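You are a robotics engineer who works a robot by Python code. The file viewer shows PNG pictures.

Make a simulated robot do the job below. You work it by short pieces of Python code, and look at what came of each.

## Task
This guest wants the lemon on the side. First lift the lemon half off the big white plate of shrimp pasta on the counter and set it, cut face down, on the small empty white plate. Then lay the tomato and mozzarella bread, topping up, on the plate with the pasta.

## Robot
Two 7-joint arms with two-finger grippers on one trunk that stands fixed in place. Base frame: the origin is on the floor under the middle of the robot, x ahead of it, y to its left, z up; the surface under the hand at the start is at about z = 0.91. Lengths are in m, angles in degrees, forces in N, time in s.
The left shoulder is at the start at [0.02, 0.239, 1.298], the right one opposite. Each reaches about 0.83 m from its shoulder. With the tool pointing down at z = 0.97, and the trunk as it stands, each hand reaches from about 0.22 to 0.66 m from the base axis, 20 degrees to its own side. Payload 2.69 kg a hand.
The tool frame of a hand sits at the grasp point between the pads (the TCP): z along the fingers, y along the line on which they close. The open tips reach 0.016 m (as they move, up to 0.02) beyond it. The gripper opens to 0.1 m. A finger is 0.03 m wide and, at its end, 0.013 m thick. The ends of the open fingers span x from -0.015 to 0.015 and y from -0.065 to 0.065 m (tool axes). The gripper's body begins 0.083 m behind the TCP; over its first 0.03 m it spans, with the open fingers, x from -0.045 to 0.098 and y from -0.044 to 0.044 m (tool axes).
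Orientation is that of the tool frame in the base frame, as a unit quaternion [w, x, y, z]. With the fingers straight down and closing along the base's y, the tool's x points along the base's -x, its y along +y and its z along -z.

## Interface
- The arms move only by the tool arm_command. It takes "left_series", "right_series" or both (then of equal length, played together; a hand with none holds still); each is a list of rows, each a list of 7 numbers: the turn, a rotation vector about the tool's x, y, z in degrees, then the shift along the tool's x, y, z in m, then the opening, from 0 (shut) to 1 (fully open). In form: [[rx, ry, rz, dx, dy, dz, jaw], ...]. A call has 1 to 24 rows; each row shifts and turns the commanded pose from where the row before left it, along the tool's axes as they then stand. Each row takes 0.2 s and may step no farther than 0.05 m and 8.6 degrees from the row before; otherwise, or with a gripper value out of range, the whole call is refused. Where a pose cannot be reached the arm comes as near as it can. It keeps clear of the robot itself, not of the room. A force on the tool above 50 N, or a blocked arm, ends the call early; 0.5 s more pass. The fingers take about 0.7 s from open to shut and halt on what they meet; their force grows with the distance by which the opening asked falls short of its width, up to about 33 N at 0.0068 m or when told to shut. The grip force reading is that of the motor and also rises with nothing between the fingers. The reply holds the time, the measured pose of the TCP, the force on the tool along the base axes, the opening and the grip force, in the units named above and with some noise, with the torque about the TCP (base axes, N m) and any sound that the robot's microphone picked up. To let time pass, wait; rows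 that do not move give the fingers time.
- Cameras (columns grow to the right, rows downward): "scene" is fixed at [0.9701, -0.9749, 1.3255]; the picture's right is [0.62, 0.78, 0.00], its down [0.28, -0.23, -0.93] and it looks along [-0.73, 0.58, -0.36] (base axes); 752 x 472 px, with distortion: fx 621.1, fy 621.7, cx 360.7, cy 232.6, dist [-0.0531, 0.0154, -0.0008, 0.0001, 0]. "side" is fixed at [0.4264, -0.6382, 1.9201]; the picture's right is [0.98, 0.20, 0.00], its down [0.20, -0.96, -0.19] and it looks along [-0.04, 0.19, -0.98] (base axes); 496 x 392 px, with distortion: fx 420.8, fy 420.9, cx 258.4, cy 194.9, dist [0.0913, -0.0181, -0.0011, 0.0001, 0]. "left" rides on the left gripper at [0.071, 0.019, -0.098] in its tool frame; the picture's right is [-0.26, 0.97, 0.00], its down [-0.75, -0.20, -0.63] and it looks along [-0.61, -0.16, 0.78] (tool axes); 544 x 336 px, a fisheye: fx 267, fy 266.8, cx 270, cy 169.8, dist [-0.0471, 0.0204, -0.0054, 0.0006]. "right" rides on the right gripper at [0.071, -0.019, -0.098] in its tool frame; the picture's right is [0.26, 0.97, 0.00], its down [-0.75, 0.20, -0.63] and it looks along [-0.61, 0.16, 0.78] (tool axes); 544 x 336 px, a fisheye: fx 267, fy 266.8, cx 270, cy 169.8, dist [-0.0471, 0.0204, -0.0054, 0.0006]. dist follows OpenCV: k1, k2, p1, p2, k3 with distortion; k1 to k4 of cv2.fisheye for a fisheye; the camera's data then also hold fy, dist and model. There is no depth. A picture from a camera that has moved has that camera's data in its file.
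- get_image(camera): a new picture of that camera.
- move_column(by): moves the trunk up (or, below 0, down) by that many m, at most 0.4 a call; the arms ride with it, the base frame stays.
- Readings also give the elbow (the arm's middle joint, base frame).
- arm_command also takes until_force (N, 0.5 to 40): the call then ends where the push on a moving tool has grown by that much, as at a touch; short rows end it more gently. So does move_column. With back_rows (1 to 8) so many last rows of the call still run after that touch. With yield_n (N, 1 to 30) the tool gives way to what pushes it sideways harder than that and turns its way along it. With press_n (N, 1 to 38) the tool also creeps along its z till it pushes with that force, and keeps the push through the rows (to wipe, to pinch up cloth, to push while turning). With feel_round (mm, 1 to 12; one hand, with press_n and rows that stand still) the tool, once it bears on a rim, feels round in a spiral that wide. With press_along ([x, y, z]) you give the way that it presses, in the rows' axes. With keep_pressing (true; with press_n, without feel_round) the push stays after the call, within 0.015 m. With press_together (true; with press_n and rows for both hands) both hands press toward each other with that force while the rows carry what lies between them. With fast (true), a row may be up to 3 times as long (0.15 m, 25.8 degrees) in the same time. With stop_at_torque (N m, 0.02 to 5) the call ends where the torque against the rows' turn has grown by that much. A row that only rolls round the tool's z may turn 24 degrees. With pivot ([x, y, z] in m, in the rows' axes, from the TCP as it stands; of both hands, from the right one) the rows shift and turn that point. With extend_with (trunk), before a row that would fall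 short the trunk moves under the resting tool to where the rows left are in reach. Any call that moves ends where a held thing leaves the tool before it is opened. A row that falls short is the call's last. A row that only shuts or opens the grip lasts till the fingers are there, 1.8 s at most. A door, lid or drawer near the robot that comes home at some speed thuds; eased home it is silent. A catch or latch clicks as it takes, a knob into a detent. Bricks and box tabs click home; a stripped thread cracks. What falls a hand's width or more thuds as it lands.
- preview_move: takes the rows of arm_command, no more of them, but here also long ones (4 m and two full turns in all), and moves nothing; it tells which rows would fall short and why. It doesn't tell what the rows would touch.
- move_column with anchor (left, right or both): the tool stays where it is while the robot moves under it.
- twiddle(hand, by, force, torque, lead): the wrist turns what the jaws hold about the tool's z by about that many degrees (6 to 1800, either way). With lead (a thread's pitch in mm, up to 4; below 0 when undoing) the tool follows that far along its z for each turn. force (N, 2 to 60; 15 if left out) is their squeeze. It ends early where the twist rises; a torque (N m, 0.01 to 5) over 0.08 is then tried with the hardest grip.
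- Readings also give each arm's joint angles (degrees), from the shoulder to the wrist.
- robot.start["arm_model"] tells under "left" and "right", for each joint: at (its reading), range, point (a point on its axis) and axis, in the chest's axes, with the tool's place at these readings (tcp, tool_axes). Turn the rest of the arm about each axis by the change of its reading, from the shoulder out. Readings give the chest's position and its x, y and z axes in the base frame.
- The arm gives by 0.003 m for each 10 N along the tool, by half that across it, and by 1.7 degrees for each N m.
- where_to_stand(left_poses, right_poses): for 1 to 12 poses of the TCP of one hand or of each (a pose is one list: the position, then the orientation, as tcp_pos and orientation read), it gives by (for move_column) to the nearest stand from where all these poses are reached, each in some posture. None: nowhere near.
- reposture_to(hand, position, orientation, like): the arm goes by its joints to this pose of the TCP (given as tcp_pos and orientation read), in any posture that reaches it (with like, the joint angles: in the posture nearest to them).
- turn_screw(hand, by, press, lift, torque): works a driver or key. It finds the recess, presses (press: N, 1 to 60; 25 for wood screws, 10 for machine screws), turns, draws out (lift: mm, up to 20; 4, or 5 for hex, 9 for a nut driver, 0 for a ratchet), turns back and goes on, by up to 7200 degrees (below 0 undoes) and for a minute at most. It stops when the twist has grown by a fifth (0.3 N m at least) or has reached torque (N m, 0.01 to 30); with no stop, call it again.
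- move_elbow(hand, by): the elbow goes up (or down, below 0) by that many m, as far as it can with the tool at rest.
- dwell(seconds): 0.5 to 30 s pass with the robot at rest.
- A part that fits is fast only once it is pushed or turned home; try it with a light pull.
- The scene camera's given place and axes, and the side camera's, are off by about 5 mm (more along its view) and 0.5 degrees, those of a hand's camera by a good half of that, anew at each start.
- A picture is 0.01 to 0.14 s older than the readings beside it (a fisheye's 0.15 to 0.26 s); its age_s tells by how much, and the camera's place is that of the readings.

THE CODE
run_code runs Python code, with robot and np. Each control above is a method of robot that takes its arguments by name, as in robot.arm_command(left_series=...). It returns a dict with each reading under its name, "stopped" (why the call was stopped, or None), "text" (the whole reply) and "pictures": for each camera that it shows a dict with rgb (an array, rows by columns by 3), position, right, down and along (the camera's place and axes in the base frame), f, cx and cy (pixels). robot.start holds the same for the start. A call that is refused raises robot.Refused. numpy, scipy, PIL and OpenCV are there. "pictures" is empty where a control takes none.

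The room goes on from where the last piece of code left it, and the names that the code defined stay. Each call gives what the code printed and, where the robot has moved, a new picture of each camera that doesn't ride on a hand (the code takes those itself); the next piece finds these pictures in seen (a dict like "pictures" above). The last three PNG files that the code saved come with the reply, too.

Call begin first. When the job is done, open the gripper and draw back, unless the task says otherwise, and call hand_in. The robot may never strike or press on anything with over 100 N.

Request:
begin()

```text
The code runs in /workdir/runs/start0.
clock: 0.0
left_tcp_pos: [0.4296, -0.0254, 1.1593]
left_orientation: [0.0, -0.001, 1.0, 0.0]
left_force: [0.4, -0.6, 0.1]
left_ft_torque: [-0.03, 0.02, 0.04]
left_opening: 0.1
left_grip_force: 0.1
left_joint angles: [137.2, -6.0, 44.4, 91.8, -31.5, -55.3, 57.4]
left_elbow: [0.2518, 0.1839, 1.5163]
right_tcp_pos: [0.3673, -0.4679, 1.2412]
right_orientation: [0.0, 0.0, 1.0, 0.002]
right_force: [0.8, -0.1, -0.7]
right_ft_torque: [0.03, -0.01, 0.0]
right_opening: 0.1
right_grip_force: 0.0
right_joint angles: [165.5, 12.6, -32.6, 105.1, -2.1, -55.2, -33.4]
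right_elbow: [0.121, -0.3244, 1.5921]
trunk travel left (down, up): [-0.525, 0.165]
chest position: [0.0229, -0.0002, 1.2975]
chest axes: [[0.9999, 0.0003, -0.0173], [-0.0003, 1.0, 0.0001], [0.0173, -0.0001, 0.9999]]
at 0 s; pictures: scene, side
```

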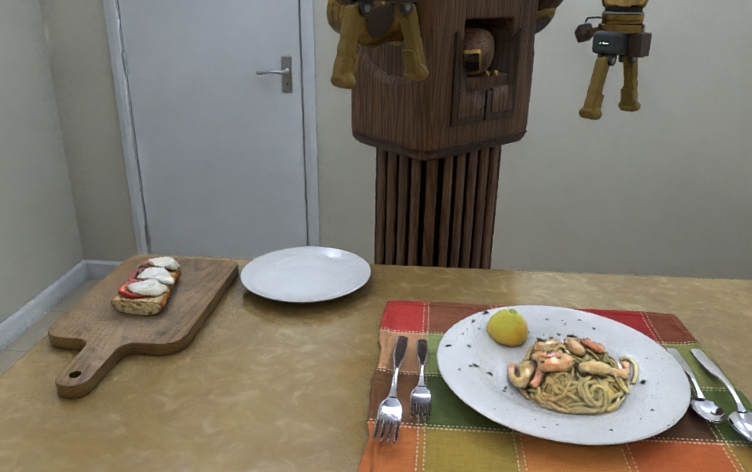

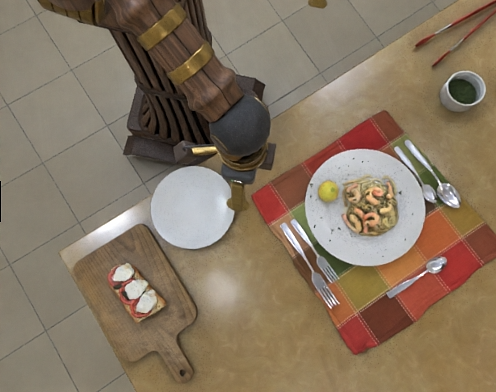

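```python
import numpy as np, cv2
from PIL import Image
print(robot.start.keys())
for k,v in robot.start.items():
    if k not in('pictures','text'): print(k,v)
for c,p in robot.start['pictures'].items():
    print(c,{k:v for k,v in p.items() if k!='rgb'})
s=robot.start['pictures']
Image.fromarray(s['scene']['rgb']).resize((1504,944),Image.LANCZOS).save('a.png')
Image.fromarray(s['side']['rgb']).resize((1488,1176),Image.LANCZOS).save('b.png')
```

```text
dict_keys(['stopped', 'text', 'clock', 'left_tcp_pos', 'left_orientation', 'left_force', 'left_ft_torque', 'left_opening', 'left_grip_force', 'left_joint angles', 'left_elbow', 'right_tcp_pos', 'right_orientation', 'right_force', 'right_ft_torque', 'right_opening', 'right_grip_force', 'right_joint angles', 'right_elbow', 'trunk travel left (down, up)', 'chest position', 'chest axes', 'pictures', 'arm_model'])
stopped None
clock 0.0
left_tcp_pos [0.4296, -0.0254, 1.1593]
left_orientation [0.0, -0.001, 1.0, 0.0]
left_force [0.4, -0.6, 0.1]
left_ft_torque [-0.03, 0.02, 0.04]
left_opening 0.1
left_grip_force 0.1
left_joint angles [137.2, -6.0, 44.4, 91.8, -31.5, -55.3, 57.4]
left_elbow [0.2518, 0.1839, 1.5163]
right_tcp_pos [0.3673, -0.4679, 1.2412]
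right_orientation [0.0, 0.0, 1.0, 0.002]
right_force [0.8, -0.1, -0.7]
right_ft_torque [0.03, -0.01, 0.0]
right_opening 0.1
right_grip_force 0.0
right_joint angles [165.5, 12.6, -32.6, 105.1, -2.1, -55.2, -33.4]
right_elbow [0.121, -0.3244, 1.5921]
trunk travel left (down, up) [-0.525, 0.165]
chest position [0.0229, -0.0002, 1.2975]
chest axes [[0.9999, 0.0003, -0.0173], [-0.0003, 1.0, 0.0001], [0.0173, -0.0001, 0.9999]]
arm_model {'left': {'at': [137.2, -6.02, 44.38, 91.83, -31.55, -55.31, 57.41], 'range': [[-66.0, 170.0], [-23.0, 147.0], [-147.0, 147.0], [2.0, 144.0], [-164.0, 164.0], [-115.0, 115.0], [-172.0, 172.0]], 'point': [[-0.0024, 0.1699, 0.0004], [-0.0024, 0.2389, 0.0004], [0.0617, 0.2287, 0.0721], [0.2257, 0.1845, 0.2236], [0.2898, 0.1149, 0.1922], [0.3833, -0.0251, 0.08], [0.3852, -0.0251, 0.025]], 'axis': [[0.0, -1.0, 0.0001], [-0.7453, 0.0, 0.6667], [-0.663, 0.1049, -0.7412], [0.5712, 0.7108, -0.4104], [-0.4624, 0.6918, 0.5546], [-0.8416, -0.5393, -0.029], [-0.0338, -0.0011, 0.9994]], 'slides': [False, False, False, False, False, False, False], 'tcp': [0.3902, -0.0249, -0.1249], 'tool_axes': [[-0.9994, -0.0008, -0.0338], [-0.0009, 1.0, 0.001], [0.0338, 0.0011, -0.9994]]}, 'right': {'at': [165.5, 12.61, -32.58, 105.11, -2.1, -55.24, -33.44], 'range': [[-66.0, 170.0], [-23.0, 147.0], [-147.0, 147.0], [2.0, 144.0], [-164.0, 164.0], [-115.0, 115.0], [-172.0, 172.0]], 'point': [[-0.0024, -0.1697, 0.0004], [-0.0024, -0.2387, 0.0004], [0.0196, -0.2598, 0.0922], [0.0945, -0.3246, 0.2971], [0.1743, -0.3778, 0.2697], [0.317, -0.4689, 0.1588], [0.3189, -0.4687, 0.1039]], 'axis': [[0.0, -1.0, 0.0001], [0.9723, 0.0, -0.2337], [0.228, -0.2182, 0.9489], [0.5665, 0.8224, 0.053], [0.705, -0.4504, -0.5478], [-0.5505, -0.8345, -0.0223], [0.0347, 0.0038, -0.9994]], 'slides':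 [False, False, False, False, False, False, False], 'tcp': [0.3241, -0.4682, -0.046], 'tool_axes': [[-0.9994, -0.0001, -0.0347], [-0.0003, 1.0, 0.0038], [0.0347, 0.0038, -0.9994]]}}
scene {'position': array([ 0.9701, -0.9749,  1.3255]), 'right': array([0.6241, 0.7813, 0.    ]), 'down': array([ 0.2833, -0.2263, -0.932 ]), 'along': array([-0.7282,  0.5817, -0.3625]), 'f': 621.1, 'cx': 360.7, 'cy': 232.6, 'fy': 621.7, 'dist': array([-0.0531,  0.0154, -0.0008,  0.0001,  0.    ]), 'model': 'radial', 'age_s': 0.13}
right {'position': array([ 0.2959, -0.4859,  1.3399]), 'right': array([-0.2586,  0.966 ,  0.004 ]), 'down': array([0.7495, 0.198 , 0.6317]), 'along': array([ 0.6095,  0.1663, -0.7752]), 'f': 267.0, 'cx': 270.0, 'cy': 169.8, 'fy': 266.8, 'dist': array([-0.0471,  0.0204, -0.0054,  0.0006]), 'model': 'fisheye', 'age_s': 0.181}
left {'position': array([ 0.3589, -0.0063,  1.2568]), 'right': array([2.567e-01, 9.665e-01, 9.000e-04]), 'down': array([ 0.7521, -0.2005,  0.6279]), 'along': array([ 0.607 , -0.1604, -0.7783]), 'f': 267.0, 'cx': 270.0, 'cy': 169.8, 'fy': 266.8, 'dist': array([-0.0471,  0.0204, -0.0054,  0.0006]), 'model': 'fisheye', 'age_s': 0.166}
side {'position': array([ 0.4264, -0.6382,  1.9201]), 'right': array([0.98 , 0.199, 0.   ]), 'down': array([ 0.1953, -0.9617, -0.1923]), 'along': array([-0.0383,  0.1884, -0.9813]), 'f': 420.8, 'cx': 258.4, 'cy': 194.9, 'fy': 420.9, 'dist': array([ 0.0913, -0.0181, -0.0011,  0.0001,  0.    ]), 'model': 'radial', 'age_s': 0.111}
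at 0 s; pictures: a.png, b.png
```

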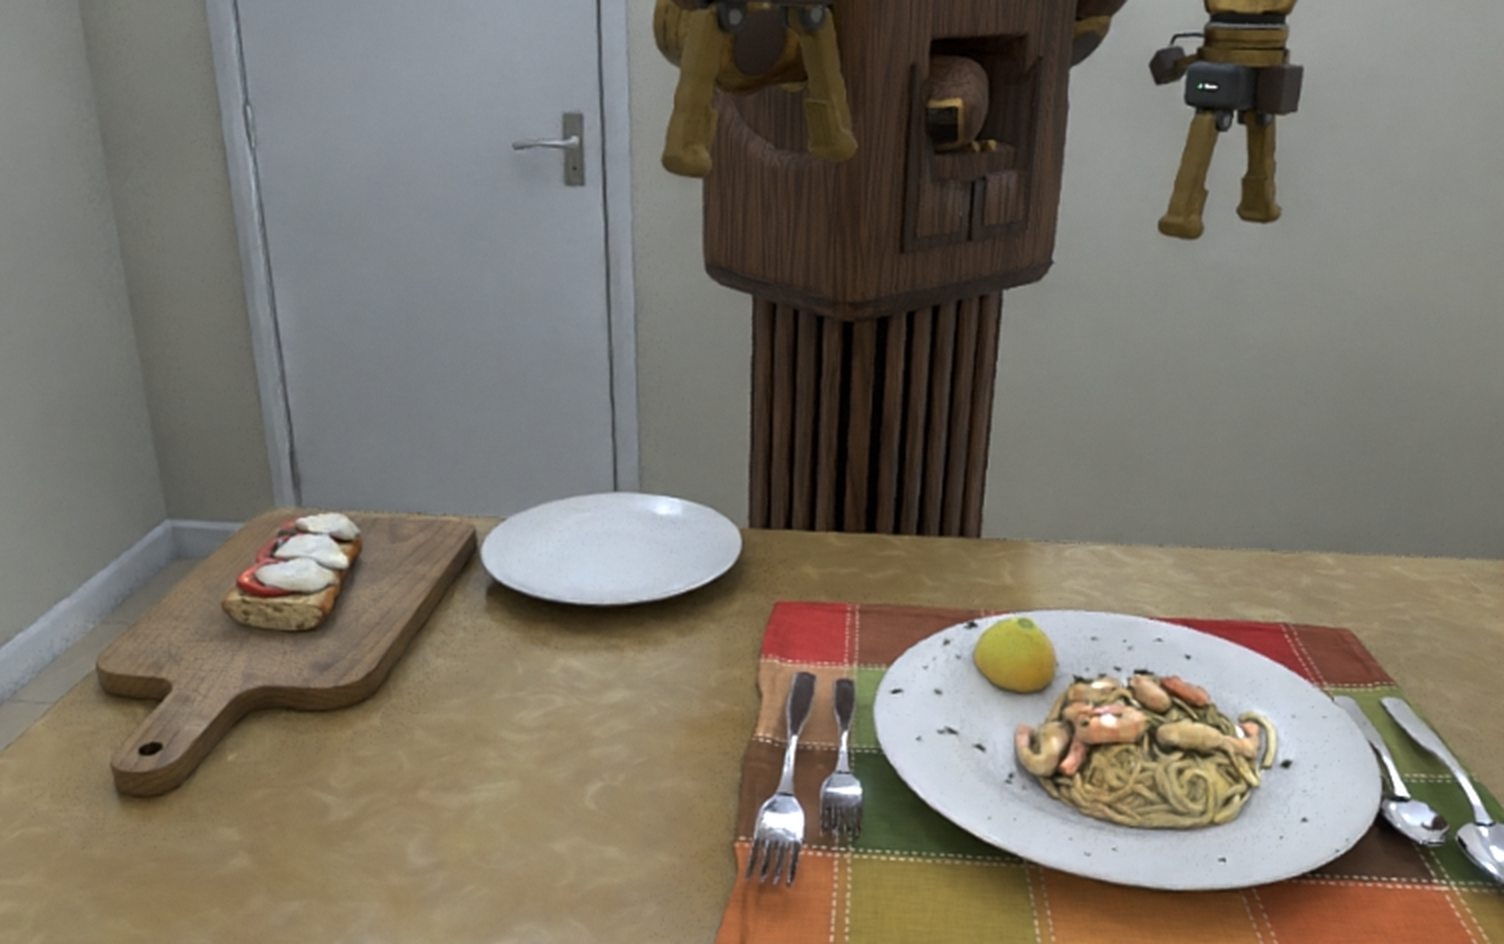

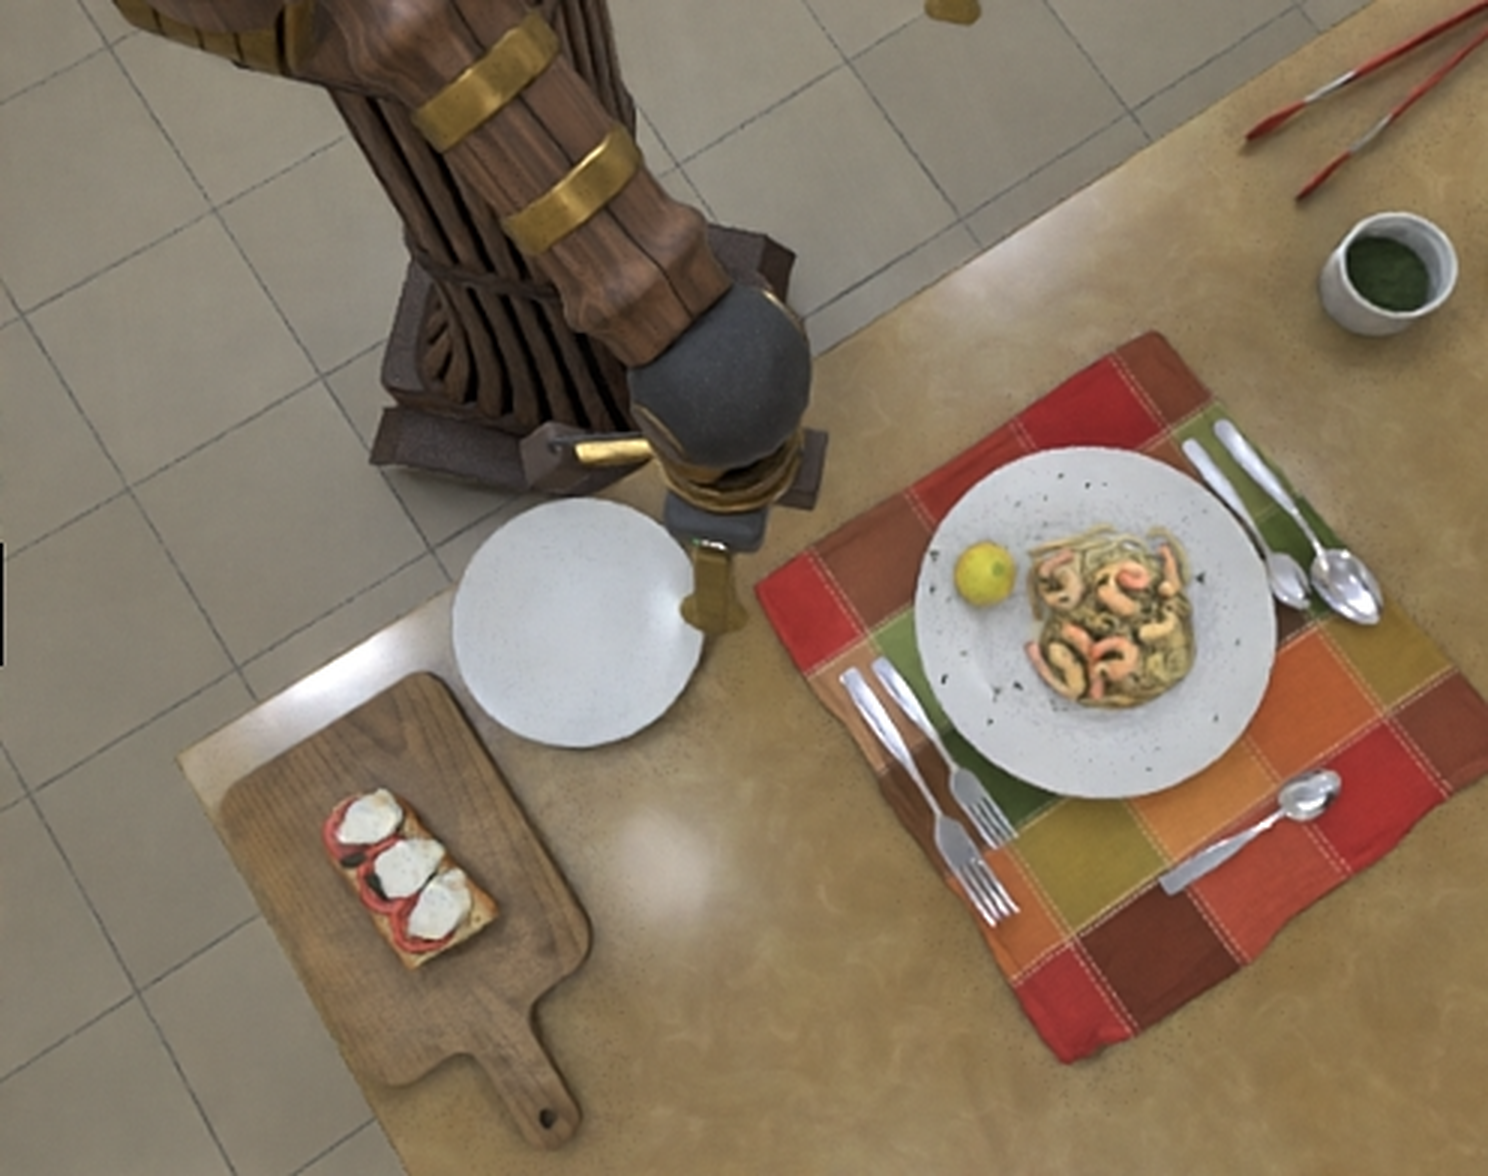

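```python
from scipy.spatial.transform import Rotation as Rot
def Kof(p): return np.array([[p['f'],0,p['cx']],[0,p['fy'],p['cy']],[0,0,1.]])
def Rof(p): return np.array([p['right'],p['down'],p['along']]).T
def ray(p,u,v):
    pt=np.array([[[u,v]]],float)
    if p['model']=='fisheye': n=cv2.fisheye.undistortPoints(pt,Kof(p),np.array(p['dist'],float))[0,0]
    else: n=cv2.undistortPoints(pt,Kof(p),np.array(p['dist'],float))[0,0]
    d=Rof(p)@np.array([n[0],n[1],1]); return np.array(p['position'],float),d/np.linalg.norm(d)
def proj(p,P):
    P=np.atleast_2d(np.array(P,float)); c=(P-p['position'])@Rof(p)
    if p['model']=='fisheye': o=cv2.fisheye.projectPoints(c[:,None,:],np.zeros(3),np.zeros(3),Kof(p),np.array(p['dist'],float))[0]
    else: o=cv2.projectPoints(c,np.zeros(3),np.zeros(3),Kof(p),np.array(p['dist'],float))[0]
    return o.reshape(-1,2)
def onz(p,u,v,z):
    o,d=ray(p,u,v); return o+d*(z-o[2])/d[2]
def tri(*obs):
    A=np.zeros((3,3));b=np.zeros(3);rs=[]
    for p,u,v in obs:
        o,d=ray(p,u,v);M=np.eye(3)-np.outer(d,d);A+=M;b+=M@o;rs.append((o,M))
    X=np.linalg.solve(A,b); return X,[round(float(np.linalg.norm(M@(X-o))),4) for o,M in rs]
np.set_printoptions(precision=4,suppress=True)
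S=robot.start['pictures'];sc=S['scene'];sd=S['side']
def t2(a,b): return tri((sc,(a[0]+.5)/2-.5,(a[1]+.5)/2-.5),(sd,(b[0]+.5)/3-.5,(b[1]+.5)/3-.5))
print('lemon tip',t2((1025,624),(998,570)))
print('small plate c',t2((612,547),(579,622)))
print('board hole',t2((150,749),(546,1118)))
print('mat corner',t2((775,602),(755,588)))
print('mat corner2',t2((1350,630),(1155,330)))
print('cheese1',t2((328,522),(370,818)))
print('cheese2',t2((312,546),(410,866)))
print('cheese3',t2((296,571),(441,905)))
print('fork end',t2((805,673),(848,672)))
print('speck',t2((1286,764),(1201,578)))
print('speck',t2((897,691),(945,680)))
print('speck',t2((1222,860),(1216,718)), t2((1222,860),(1238,643)))
Image.fromarray(S['left']['rgb']).resize((1088,672),Image.LANCZOS).save('a.png')
Image.fromarray(S['right']['rgb']).resize((1088,672),Image.LANCZOS).save('b.png')
```

```text
lemon tip (array([ 0.5563, -0.4057,  0.9562]), [0.0013, 0.0013])
small plate c (array([ 0.2407, -0.5043,  0.9227]), [0.0033, 0.0033])
board hole (array([ 0.3031, -0.8646,  0.9236]), [0.0049, 0.0049])
mat corner (array([ 0.3711, -0.4488,  0.9106]), [0.001, 0.001])
mat corner2 (array([ 0.6552, -0.1671,  0.9112]), [0.0008, 0.0008])
cheese1 (array([ 0.1291, -0.6823,  0.9542]), [0.0037, 0.0037])
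cheese2 (array([ 0.1678, -0.7099,  0.9566]), [0.0039, 0.0039])
cheese3 (array([ 0.1966, -0.7326,  0.955 ]), [0.0038, 0.0038])
fork end (array([ 0.4589, -0.5007,  0.9117]), [0.0021, 0.0021])
speck (array([ 0.7177, -0.3739,  0.9257]), [0.0002, 0.0002])
speck (array([ 0.5338, -0.4947,  0.9318]), [0.0017, 0.0017])
speck (array([ 0.7423, -0.4827,  0.9313]), [0.0004, 0.0004]) (array([ 0.7404, -0.4315,  0.9092]), [0.0216, 0.0216])
at 0 s; pictures: a.png, b.png
```

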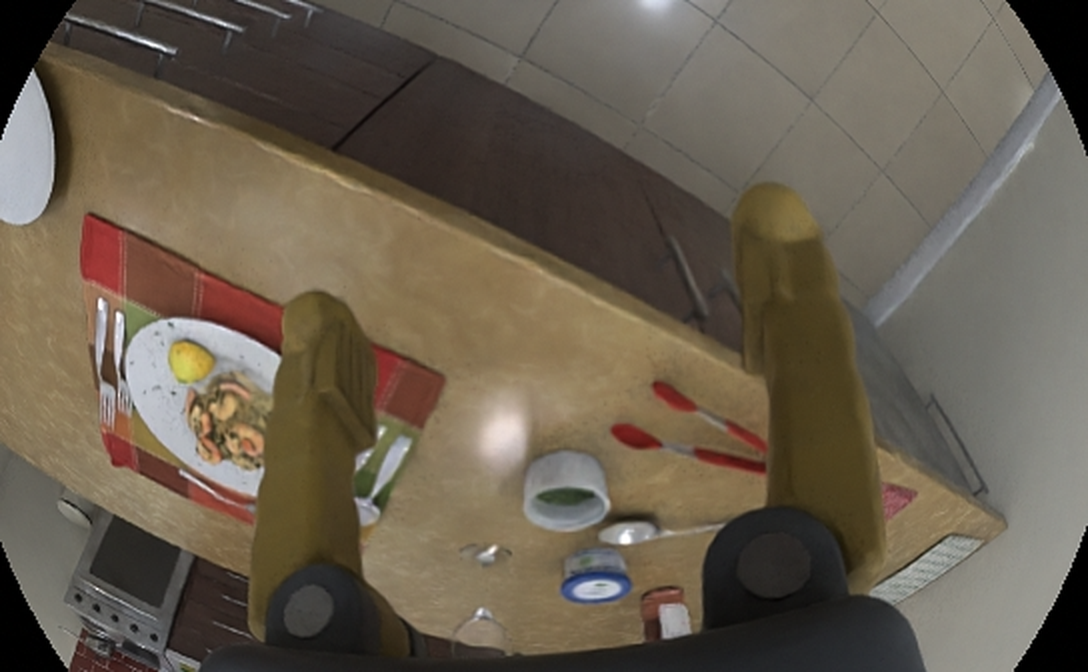

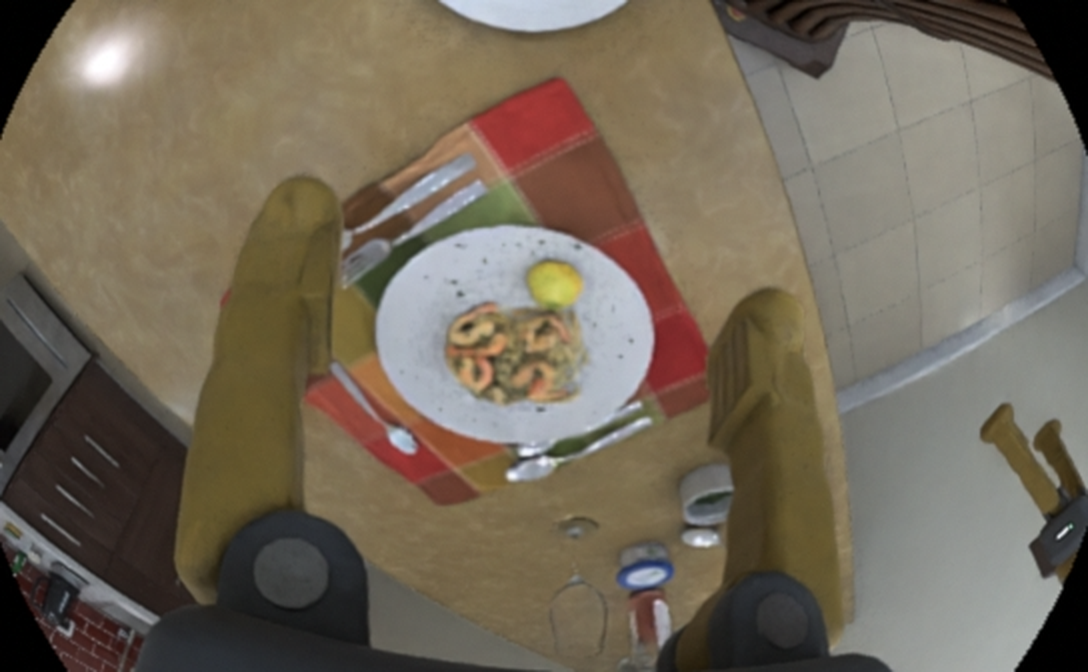

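```python
def ortho(p,z,x0,x1,y0,y1,res=0.0005,grid=0.02):
    # picture: right = +x, up = +y
    xs=np.arange(x0,x1,res);ys=np.arange(y1,y0,-res)
    X,Y=np.meshgrid(xs,ys);P=np.stack([X.ravel(),Y.ravel(),np.full(X.size,z)],1)
    uv=proj(p,P).astype(np.float32).reshape(X.shape+(2,))
    im=cv2.remap(p['rgb'],uv[...,0],uv[...,1],cv2.INTER_CUBIC).copy()
    if grid:
        ov=im.copy()
        for gx in np.arange(np.ceil(x0/grid)*grid,x1,grid):
            c=int(round((gx-x0)/res));cv2.line(ov,(c,0),(c,im.shape[0]),(0,255,255),1)
        for gy in np.arange(np.ceil(y0/grid)*grid,y1,grid):
            r=int(round((y1-gy)/res));cv2.line(ov,(0,r),(im.shape[1],r),(0,255,255),1)
        im=cv2.addWeighted(im,.75,ov,.25,0)
        for gx in np.arange(np.ceil(x0/grid)*grid,x1,grid):
            cv2.putText(im,'%.2f'%gx,(int((gx-x0)/res)-15,12),0,.4,(0,0,0),1)
        for gy in np.arange(np.ceil(y0/grid)*grid,y1,grid):
            cv2.putText(im,'%.2f'%gy,(0,int((y1-gy)/res)+4),0,.4,(0,0,0),1)
    return im
def save(im,n,k=1):
    i=Image.fromarray(im)
    if k!=1:i=i.resize((int(i.width*k),int(i.height*k)),Image.LANCZOS)
    i.save(n)
def q2R(q): return Rot.from_quat([q[1],q[2],q[3],q[0]])
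def R2q(R):
    x,y,z,w=R.as_quat(); return [float(w),float(x),float(y),float(z)]
def down(yaw,tilt=0,roll=0):
    # yaw about base z from the start orientation; tilt>0: fingers point outward (toward tool -x)
    return Rot.from_euler('z',yaw,degrees=True)*Rot.from_quat([0,1,0,0])*Rot.from_euler('y',-tilt,degrees=True)*Rot.from_euler('x',roll,degrees=True)
print(down(0,20).as_matrix())
save(ortho(sd,0.93,0.0,0.85,-0.92,-0.2,0.0007,0.05),'a.png')
for P,y in [([0.556,-0.406,0.935],0),([0.556,-0.406,0.935],-45),([0.24,-0.504,0.93],-45),([0.165,-0.71,0.93],-45),([0.165,-0.71,0.93],-90),([0.6,-0.49,0.94],-45)]:
    r=robot.where_to_stand(right_poses=[P+R2q(down(y))]);print(P,y,r['text'])
```

```text
[[-0.9397  0.      0.342 ]
 [ 0.      1.      0.    ]
 [-0.342   0.     -0.9397]]
[0.556, -0.406, 0.935] 0 by: -0.1
[0.556, -0.406, 0.935] -45 by: -0.1
[0.24, -0.504, 0.93] -45 by: 0.0
[0.165, -0.71, 0.93] -45 by: -0.1
[0.165, -0.71, 0.93] -90 by: -0.1
[0.6, -0.49, 0.94] -45 by: None
at 0 s; pictures: scene, side, a.png
```

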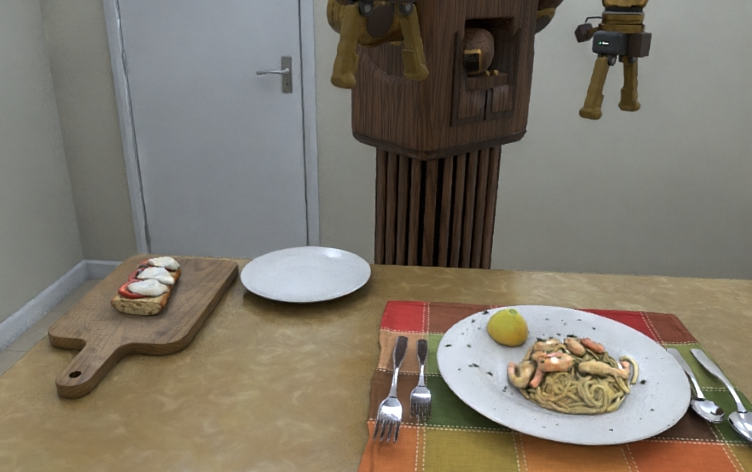

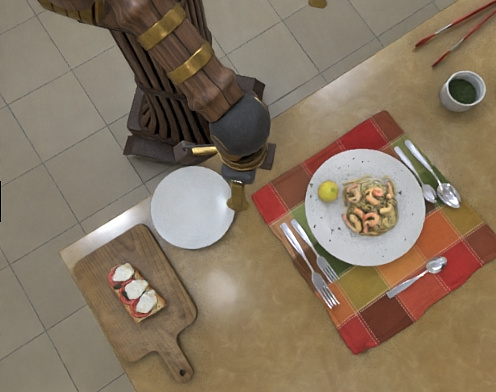

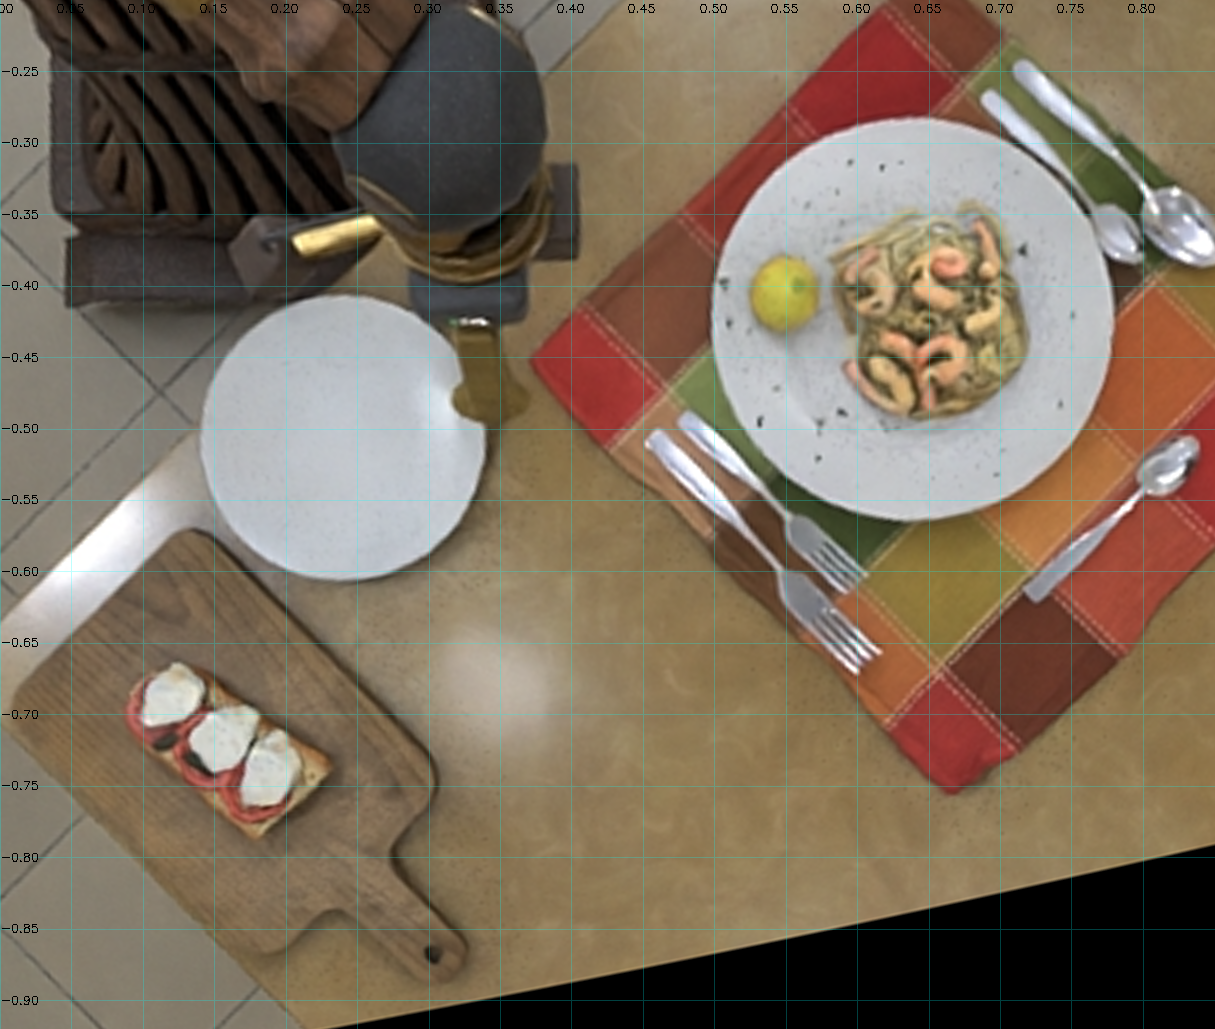

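```python
st={'r':robot.start}
def show(r,h='right'):
    print('stop:',r.get('stopped'),'| t',r.get('clock'),'| pos',r[h+'_tcp_pos'],'q',r[h+'_orientation'],'F',r[h+'_force'],'T',r[h+'_ft_torque'],'open',r[h+'_opening'],'grip',r[h+'_grip_force'],'J',r[h+'_joint angles'],'elb',r[h+'_elbow'])
    for l in r['text'].split('\n'):
        if not any(l.startswith(k) for k in('left_','right_','clock','chest','trunk')): print('   >',l)
def cur(h='right'):
    r=st['r']; return np.array(r[h+'_tcp_pos']),q2R(r[h+'_orientation'])
def rows_to(p0,R0,p1,R1,jaw,step=0.03,astep=6,n=None):
    p1=np.array(p1,float); rv=(R0.inv()*R1).as_rotvec()
    if n is None: n=max(1,int(np.ceil(max(np.linalg.norm(p1-p0)/step,np.degrees(np.linalg.norm(rv))/astep))))
    rows=[];R=R0
    for i in range(n):
        d=R.inv().apply((p1-p0)/n)
        rows.append([float(x) for x in list(np.degrees(rv/n))+list(d)+[jaw]]); R=R*Rot.from_rotvec(rv/n)
    return rows
cmd={'p':cur()[0],'R':cur()[1],'jaw':1.0}
def go(p,R=None,jaw=None,step=0.03,astep=6,n=None,meas=False,quiet=False,**kw):
    if meas: cmd['p'],cmd['R']=cur()
    if R is None:R=cmd['R']
    if jaw is None:jaw=cmd['jaw']
    rows=rows_to(cmd['p'],cmd['R'],p,R,jaw,step,astep,n)
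    for i in range(0,len(rows),24):
        r=robot.arm_command(right_series=rows[i:i+24],**kw);st['r']=r
        if r['stopped']:break
    cmd['jaw']=jaw
    if r['stopped']: cmd['p'],cmd['R']=cur()
    else: cmd['p'],cmd['R']=np.array(p,float),R
    if not quiet:
        show(r); print('   err',cur()[0]-np.array(p),np.degrees((cur()[1]*R.inv()).as_rotvec()))
    return r
def prev(*poses):
    p0,R0=cmd['p'],cmd['R'];rows=[]
    for p,R in poses:
        rows+=rows_to(p0,R0,p,R,cmd['jaw'],0.1,20);p0,R0=np.array(p,float),R
    r=robot.preview_move(right_series=rows);print(len(rows),r['text']);return r
def pic(c='right'):
    r=robot.get_image(camera=c);return r['pictures'][c]
r=robot.move_column(by=-0.1);st['r']=r;show(r);print(r['chest position'],r['left_tcp_pos'])
cmd['p'],cmd['R']=cur()
prev(([0.53,-0.41,1.05],down(0)),([0.55,-0.406,1.0],down(0)),([0.55,-0.406,0.935],down(0)))
```

```text
stop: None | t 2.3 | pos [0.3666, -0.4666, 1.1389] q [0.0, 0.0, 1.0, 0.003] F [-0.1, 0.9, 0.2] T [0.01, 0.0, 0.0] open 0.1 grip 0.1 J [165.1, 12.9, -32.2, 105.2, -2.3, -54.7, -33.0] elb [0.1222, -0.3246, 1.4946]
[0.021, -0.0004, 1.201] [0.4299, -0.0244, 1.0585]
4 every row is in reach
at 2 s; pictures: scene, side
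```

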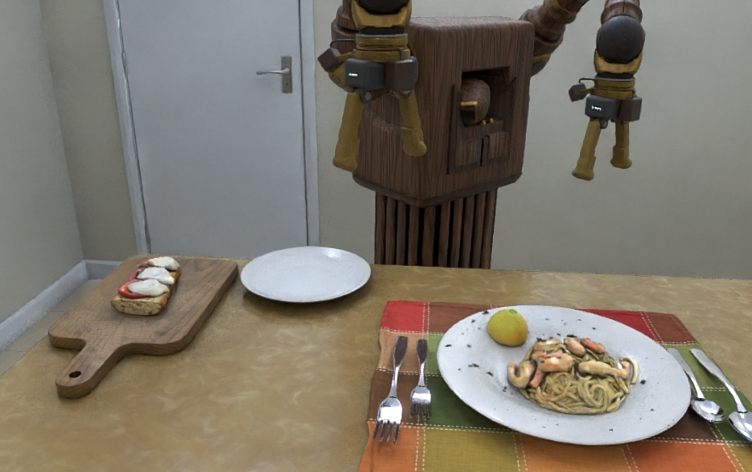

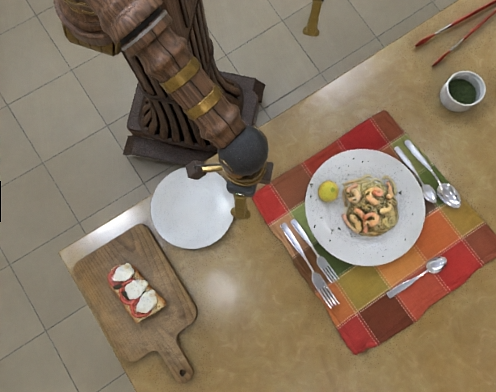

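```python
V={}
go([0.47,-0.42,1.03],down(0));robot.dwell(seconds=0.5);V['l1']=pic()
go([0.54,-0.406,1.03],down(0));robot.dwell(seconds=0.5);V['l2']=pic()
save(V['l1']['rgb'],'a.png',2.5);save(V['l2']['rgb'],'b.png',2.5)
```

```text
stop: None | t 4.7 | pos [0.4705, -0.4215, 1.0301] q [-0.001, -0.001, 1.0, 0.0] F [-0.6, -0.1, -0.3] T [-0.03, 0.01, 0.01] open 0.1 grip 0.1 J [141.7, 13.3, -19.3, 93.8, 3.3, -45.3, -25.5] elb [0.2328, -0.322, 1.4282]
   > right joints allow a turn about the tool's z of: [230.0, -190.0]
   err [ 0.0005 -0.0015  0.0001] [0.     0.1146 0.1146]
stop: None | t 6.4 | pos [0.5389, -0.4069, 1.0316] q [-0.002, -0.001, 1.0, 0.0] F [-0.6, 0.2, 1.9] T [-0.01, 0.03, 0.0] open 0.1 grip 0.1 J [131.9, 11.9, -15.4, 75.4, 4.9, -54.8, -21.8] elb [0.2741, -0.3162, 1.3879]
   > right joints allow a turn about the tool's z of: [220.0, -180.0]
   err [-0.0011 -0.0009  0.0016] [0.     0.2292 0.1146]
at 7 s; pictures: scene, side, a.png, b.png
```

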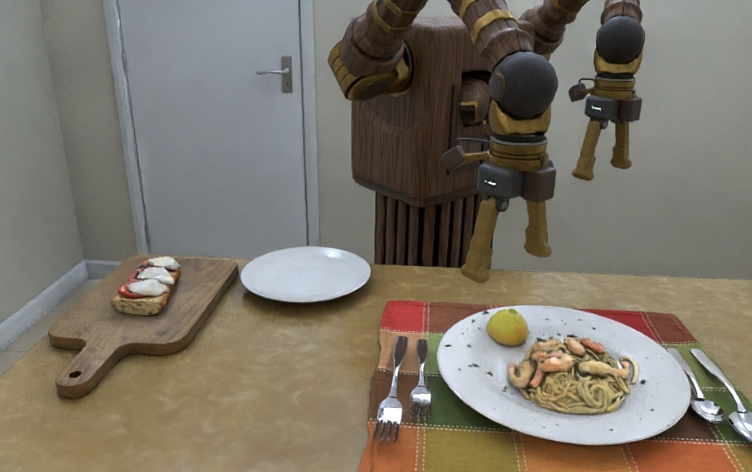

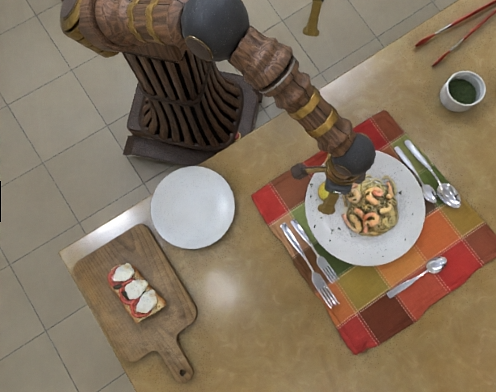

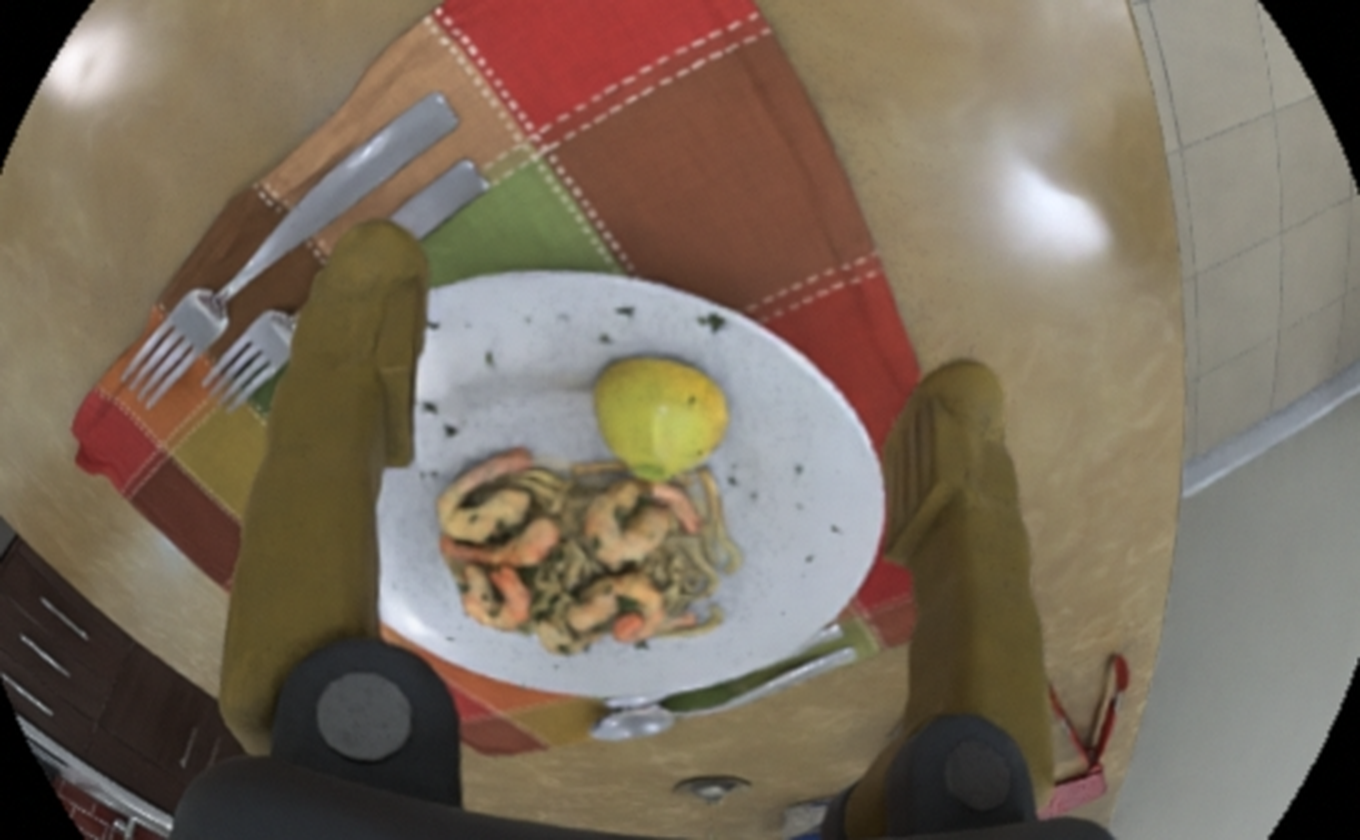

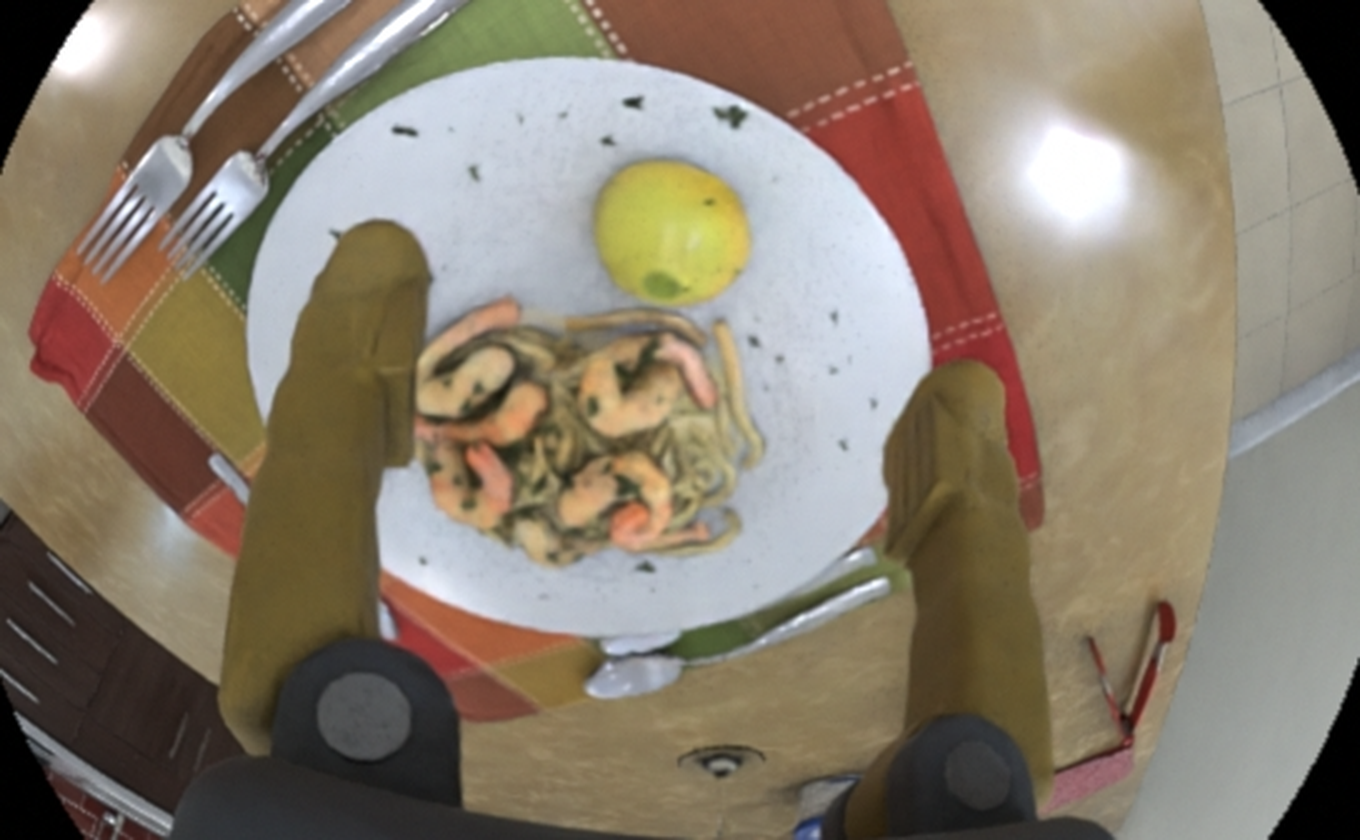

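```python
go([0.54,-0.34,1.02],down(-75));robot.dwell(seconds=0.5);V['l3']=pic()
go([0.54,-0.47,1.02],down(60));robot.dwell(seconds=0.5);V['l4']=pic()
save(V['l3']['rgb'],'a.png',2.5);save(V['l4']['rgb'],'b.png',2.5)
```

```text
stop: None | t 10.3 | pos [0.5378, -0.341, 1.0224] q [0.0, 0.608, 0.794, 0.001] F [0.4, -0.2, 0.0] T [0.03, 0.02, -0.04] open 0.1 grip 0.2 J [129.5, -5.5, -26.1, 81.5, 29.2, -54.7, 44.0] elb [0.2847, -0.221, 1.3831]
   > right joints allow a turn about the tool's z of: [140.0, -270.0]
   err [-0.0022 -0.001   0.0024] [ 0.0909 -0.0698  0.1143]
stop: None | t 15.8 | pos [0.5372, -0.4718, 1.0207] q [0.001, -0.499, 0.867, 0.0] F [0.1, 0.5, -0.3] T [0.0, -0.01, 0.0] open 0.1 grip 0.1 J [130.2, 26.1, -6.3, 67.5, -12.9, -58.4, -77.7] elb [0.2592, -0.3823, 1.3631]
   > right joints allow a turn about the tool's z of: [280.0, -110.0]
   err [-0.0028 -0.0018  0.0007] [ 0.0573 -0.0992 -0.155 ]
at 16 s; pictures: scene, side, a.png, b.png
```

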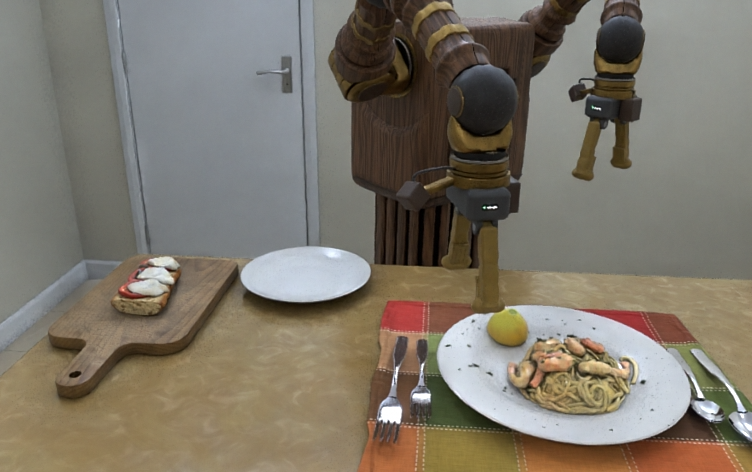

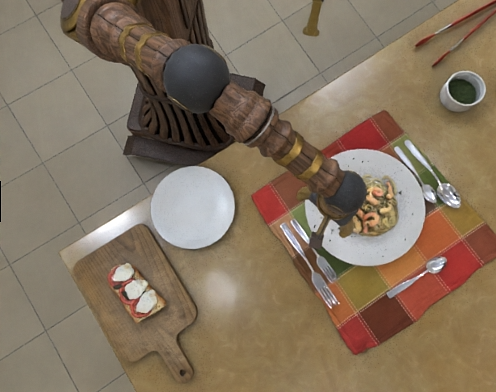

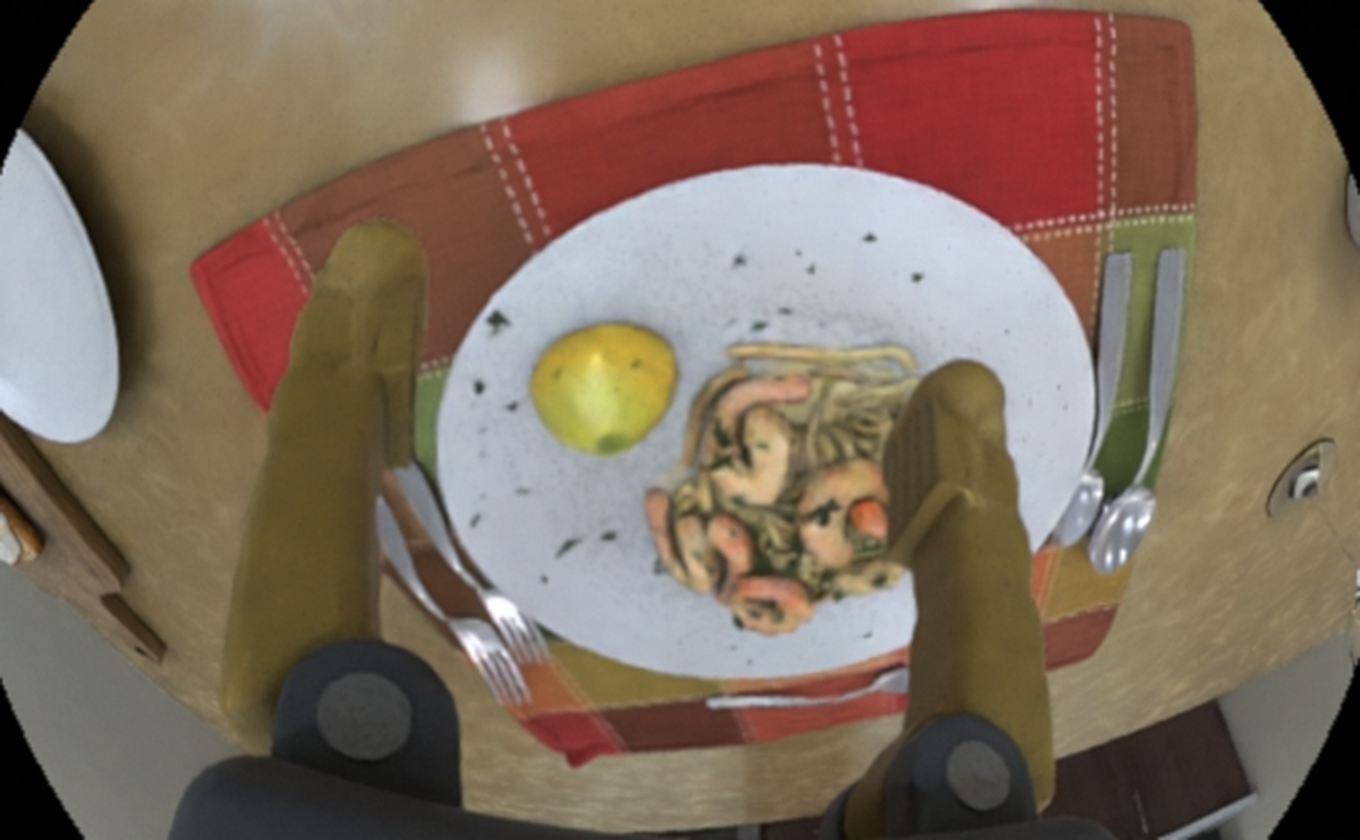

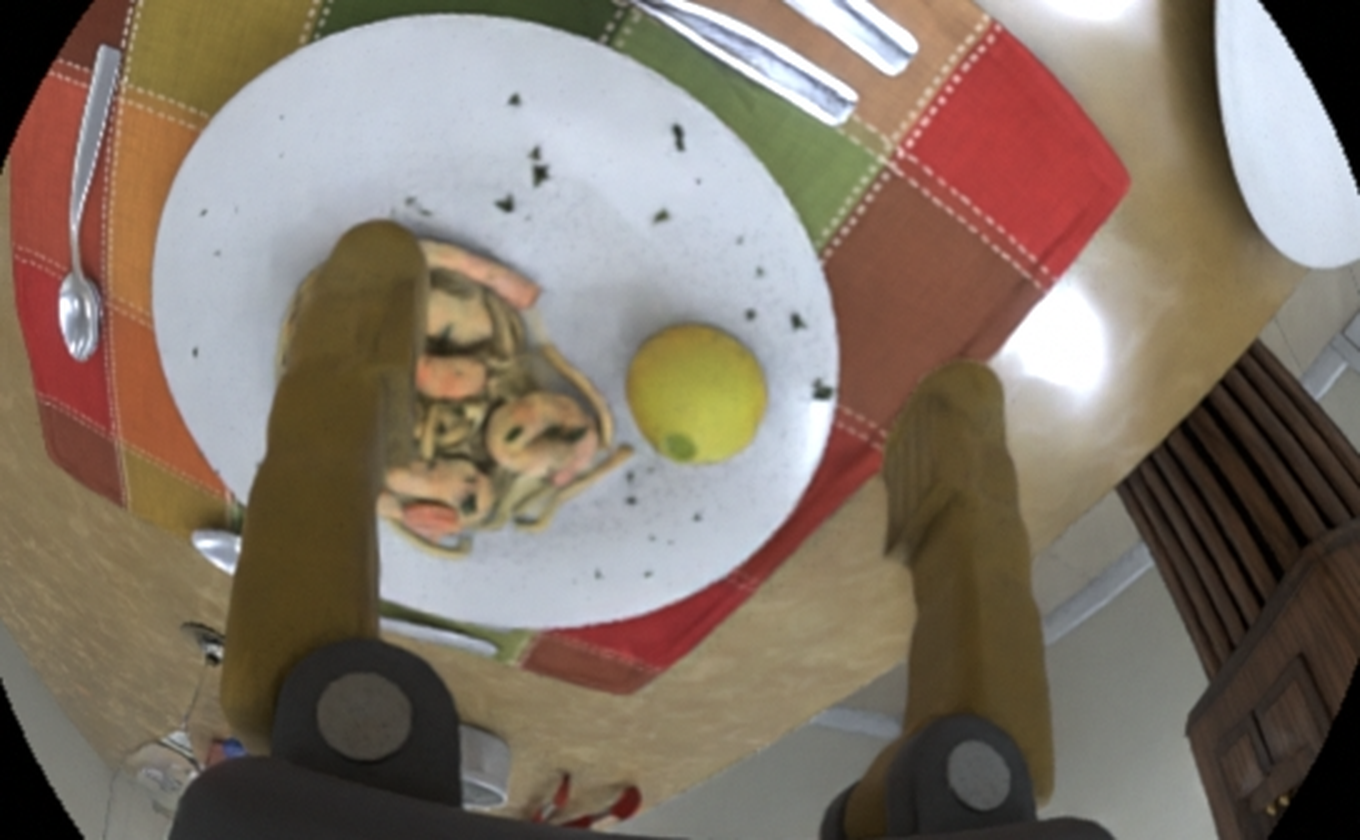

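```python
def T(k=2.5,**kw): return tri(*[(V[n],(u+.5)/k-.5,(v+.5)/k-.5) for n,(u,v) in kw.items()])
pts={
'tip':T(l1=(650,471),l2=(662,285),l3=(611,443),l4=(680,446)),
'bigspeck':T(l1=(713,322),l2=(732,116),l3=(497,321),l4=(822,390)),
's2':T(l1=(626,312),l2=(634,103),l3=(479,387),l4=(797,321)),
's3':T(l1=(605,339),l2=(608,141),l3=(512,406),l4=(751,315)),
's4':T(l1=(490,359),l2=(474,173),l3=(523,491),l4=(661,216)),
's5':T(l2=(405,131),l3=(476,520),l4=(679,137)),
's6':T(l1=(451,431),l3=(609,536),l4=(506,204)),
's7':T(l1=(430,407),l3=(570,544),l4=(541,174)),
's8':T(l3=(544,579),l4=(514,100)),
's9':T(l1=(798,470),l2=(834,317),l3=(740,261),l4=(697,517)),
's10':T(l1=(733,481),l2=(755,342),l3=(759,326),l4=(630,478)),
's11':T(l1=(836,529),l2=(874,403),l3=(870,238),l4=(648,574)),
's12':T(l1=(810,559),l2=(843,444),l3=(917,277),l4=(598,574)),
'lemonspeck':T(l1=(691,400),l2=(709,203),l3=(558,374)),
'shrimptail':T(l1=(522,458),l2=(510,308),l3=(657,497),l4=(528,295)),
'noodle end':T(l1=(702,470),l2=(720,325),l3=(730,352),l4=(628,450)),
'matcorner':T(l3=(192,268),l4=(1130,180)),
}
for k,(X,e) in pts.items(): print(k,X,e,'r=%.3f'%np.hypot(X[0]-0.64,X[1]+0.423))
```

```text
tip [ 0.5528 -0.407   0.9591] [0.0012, 0.0008, 0.0006, 0.0005] r=0.089
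bigspeck [ 0.504  -0.3986  0.9349] [0.0006, 0.0005, 0.0005, 0.0004] r=0.138
s2 [ 0.508  -0.4275  0.9342] [0.0007, 0.0007, 0.0003, 0.0003] r=0.132
s3 [ 0.5222 -0.4319  0.9312] [0.0007, 0.0006, 0.0005, 0.0005] r=0.118
s4 [ 0.5417 -0.4718  0.9297] [0.0005, 0.0007, 0.0005, 0.0002] r=0.110
s5 [ 0.5295 -0.4957  0.9333] [0.0004, 0.0002, 0.0002] r=0.132
s6 [ 0.5888 -0.4872  0.9211] [0.0001, 0.0002, 0.0001] r=0.082
s7 [ 0.573  -0.4949  0.9272] [0.0004, 0.0003, 0.0003] r=0.098
s8 [ 0.5714 -0.5202  0.9313] [0.0001, 0.0001] r=0.119
s9 [ 0.5627 -0.3433  0.9306] [0.0015, 0.0009, 0.0006, 0.0003] r=0.111
s10 [ 0.5852 -0.3638  0.9209] [0.0008, 0.0005, 0.0003, 0.0008] r=0.081
s11 [ 0.5924 -0.3134  0.9319] [0.0004, 0.0007, 0.0001, 0.0005] r=0.120
s12 [ 0.6161 -0.3158  0.9298] [0.0007, 0.0007, 0.0002, 0.0001] r=0.110
lemonspeck [ 0.5289 -0.3994  0.9466] [0.0006, 0.0004, 0.0003] r=0.114
shrimptail [ 0.5942 -0.4541  0.9215] [0.0013, 0.0011, 0.0008, 0.0005] r=0.055
noodle end [ 0.582  -0.3784  0.9208] [0.0012, 0.0006, 0.0006, 0.0006] r=0.073
matcorner [ 0.3689 -0.4498  0.9141] [0.0014, 0.0014] r=0.272
at 16 s; pictures: none, as the robot has not moved
```

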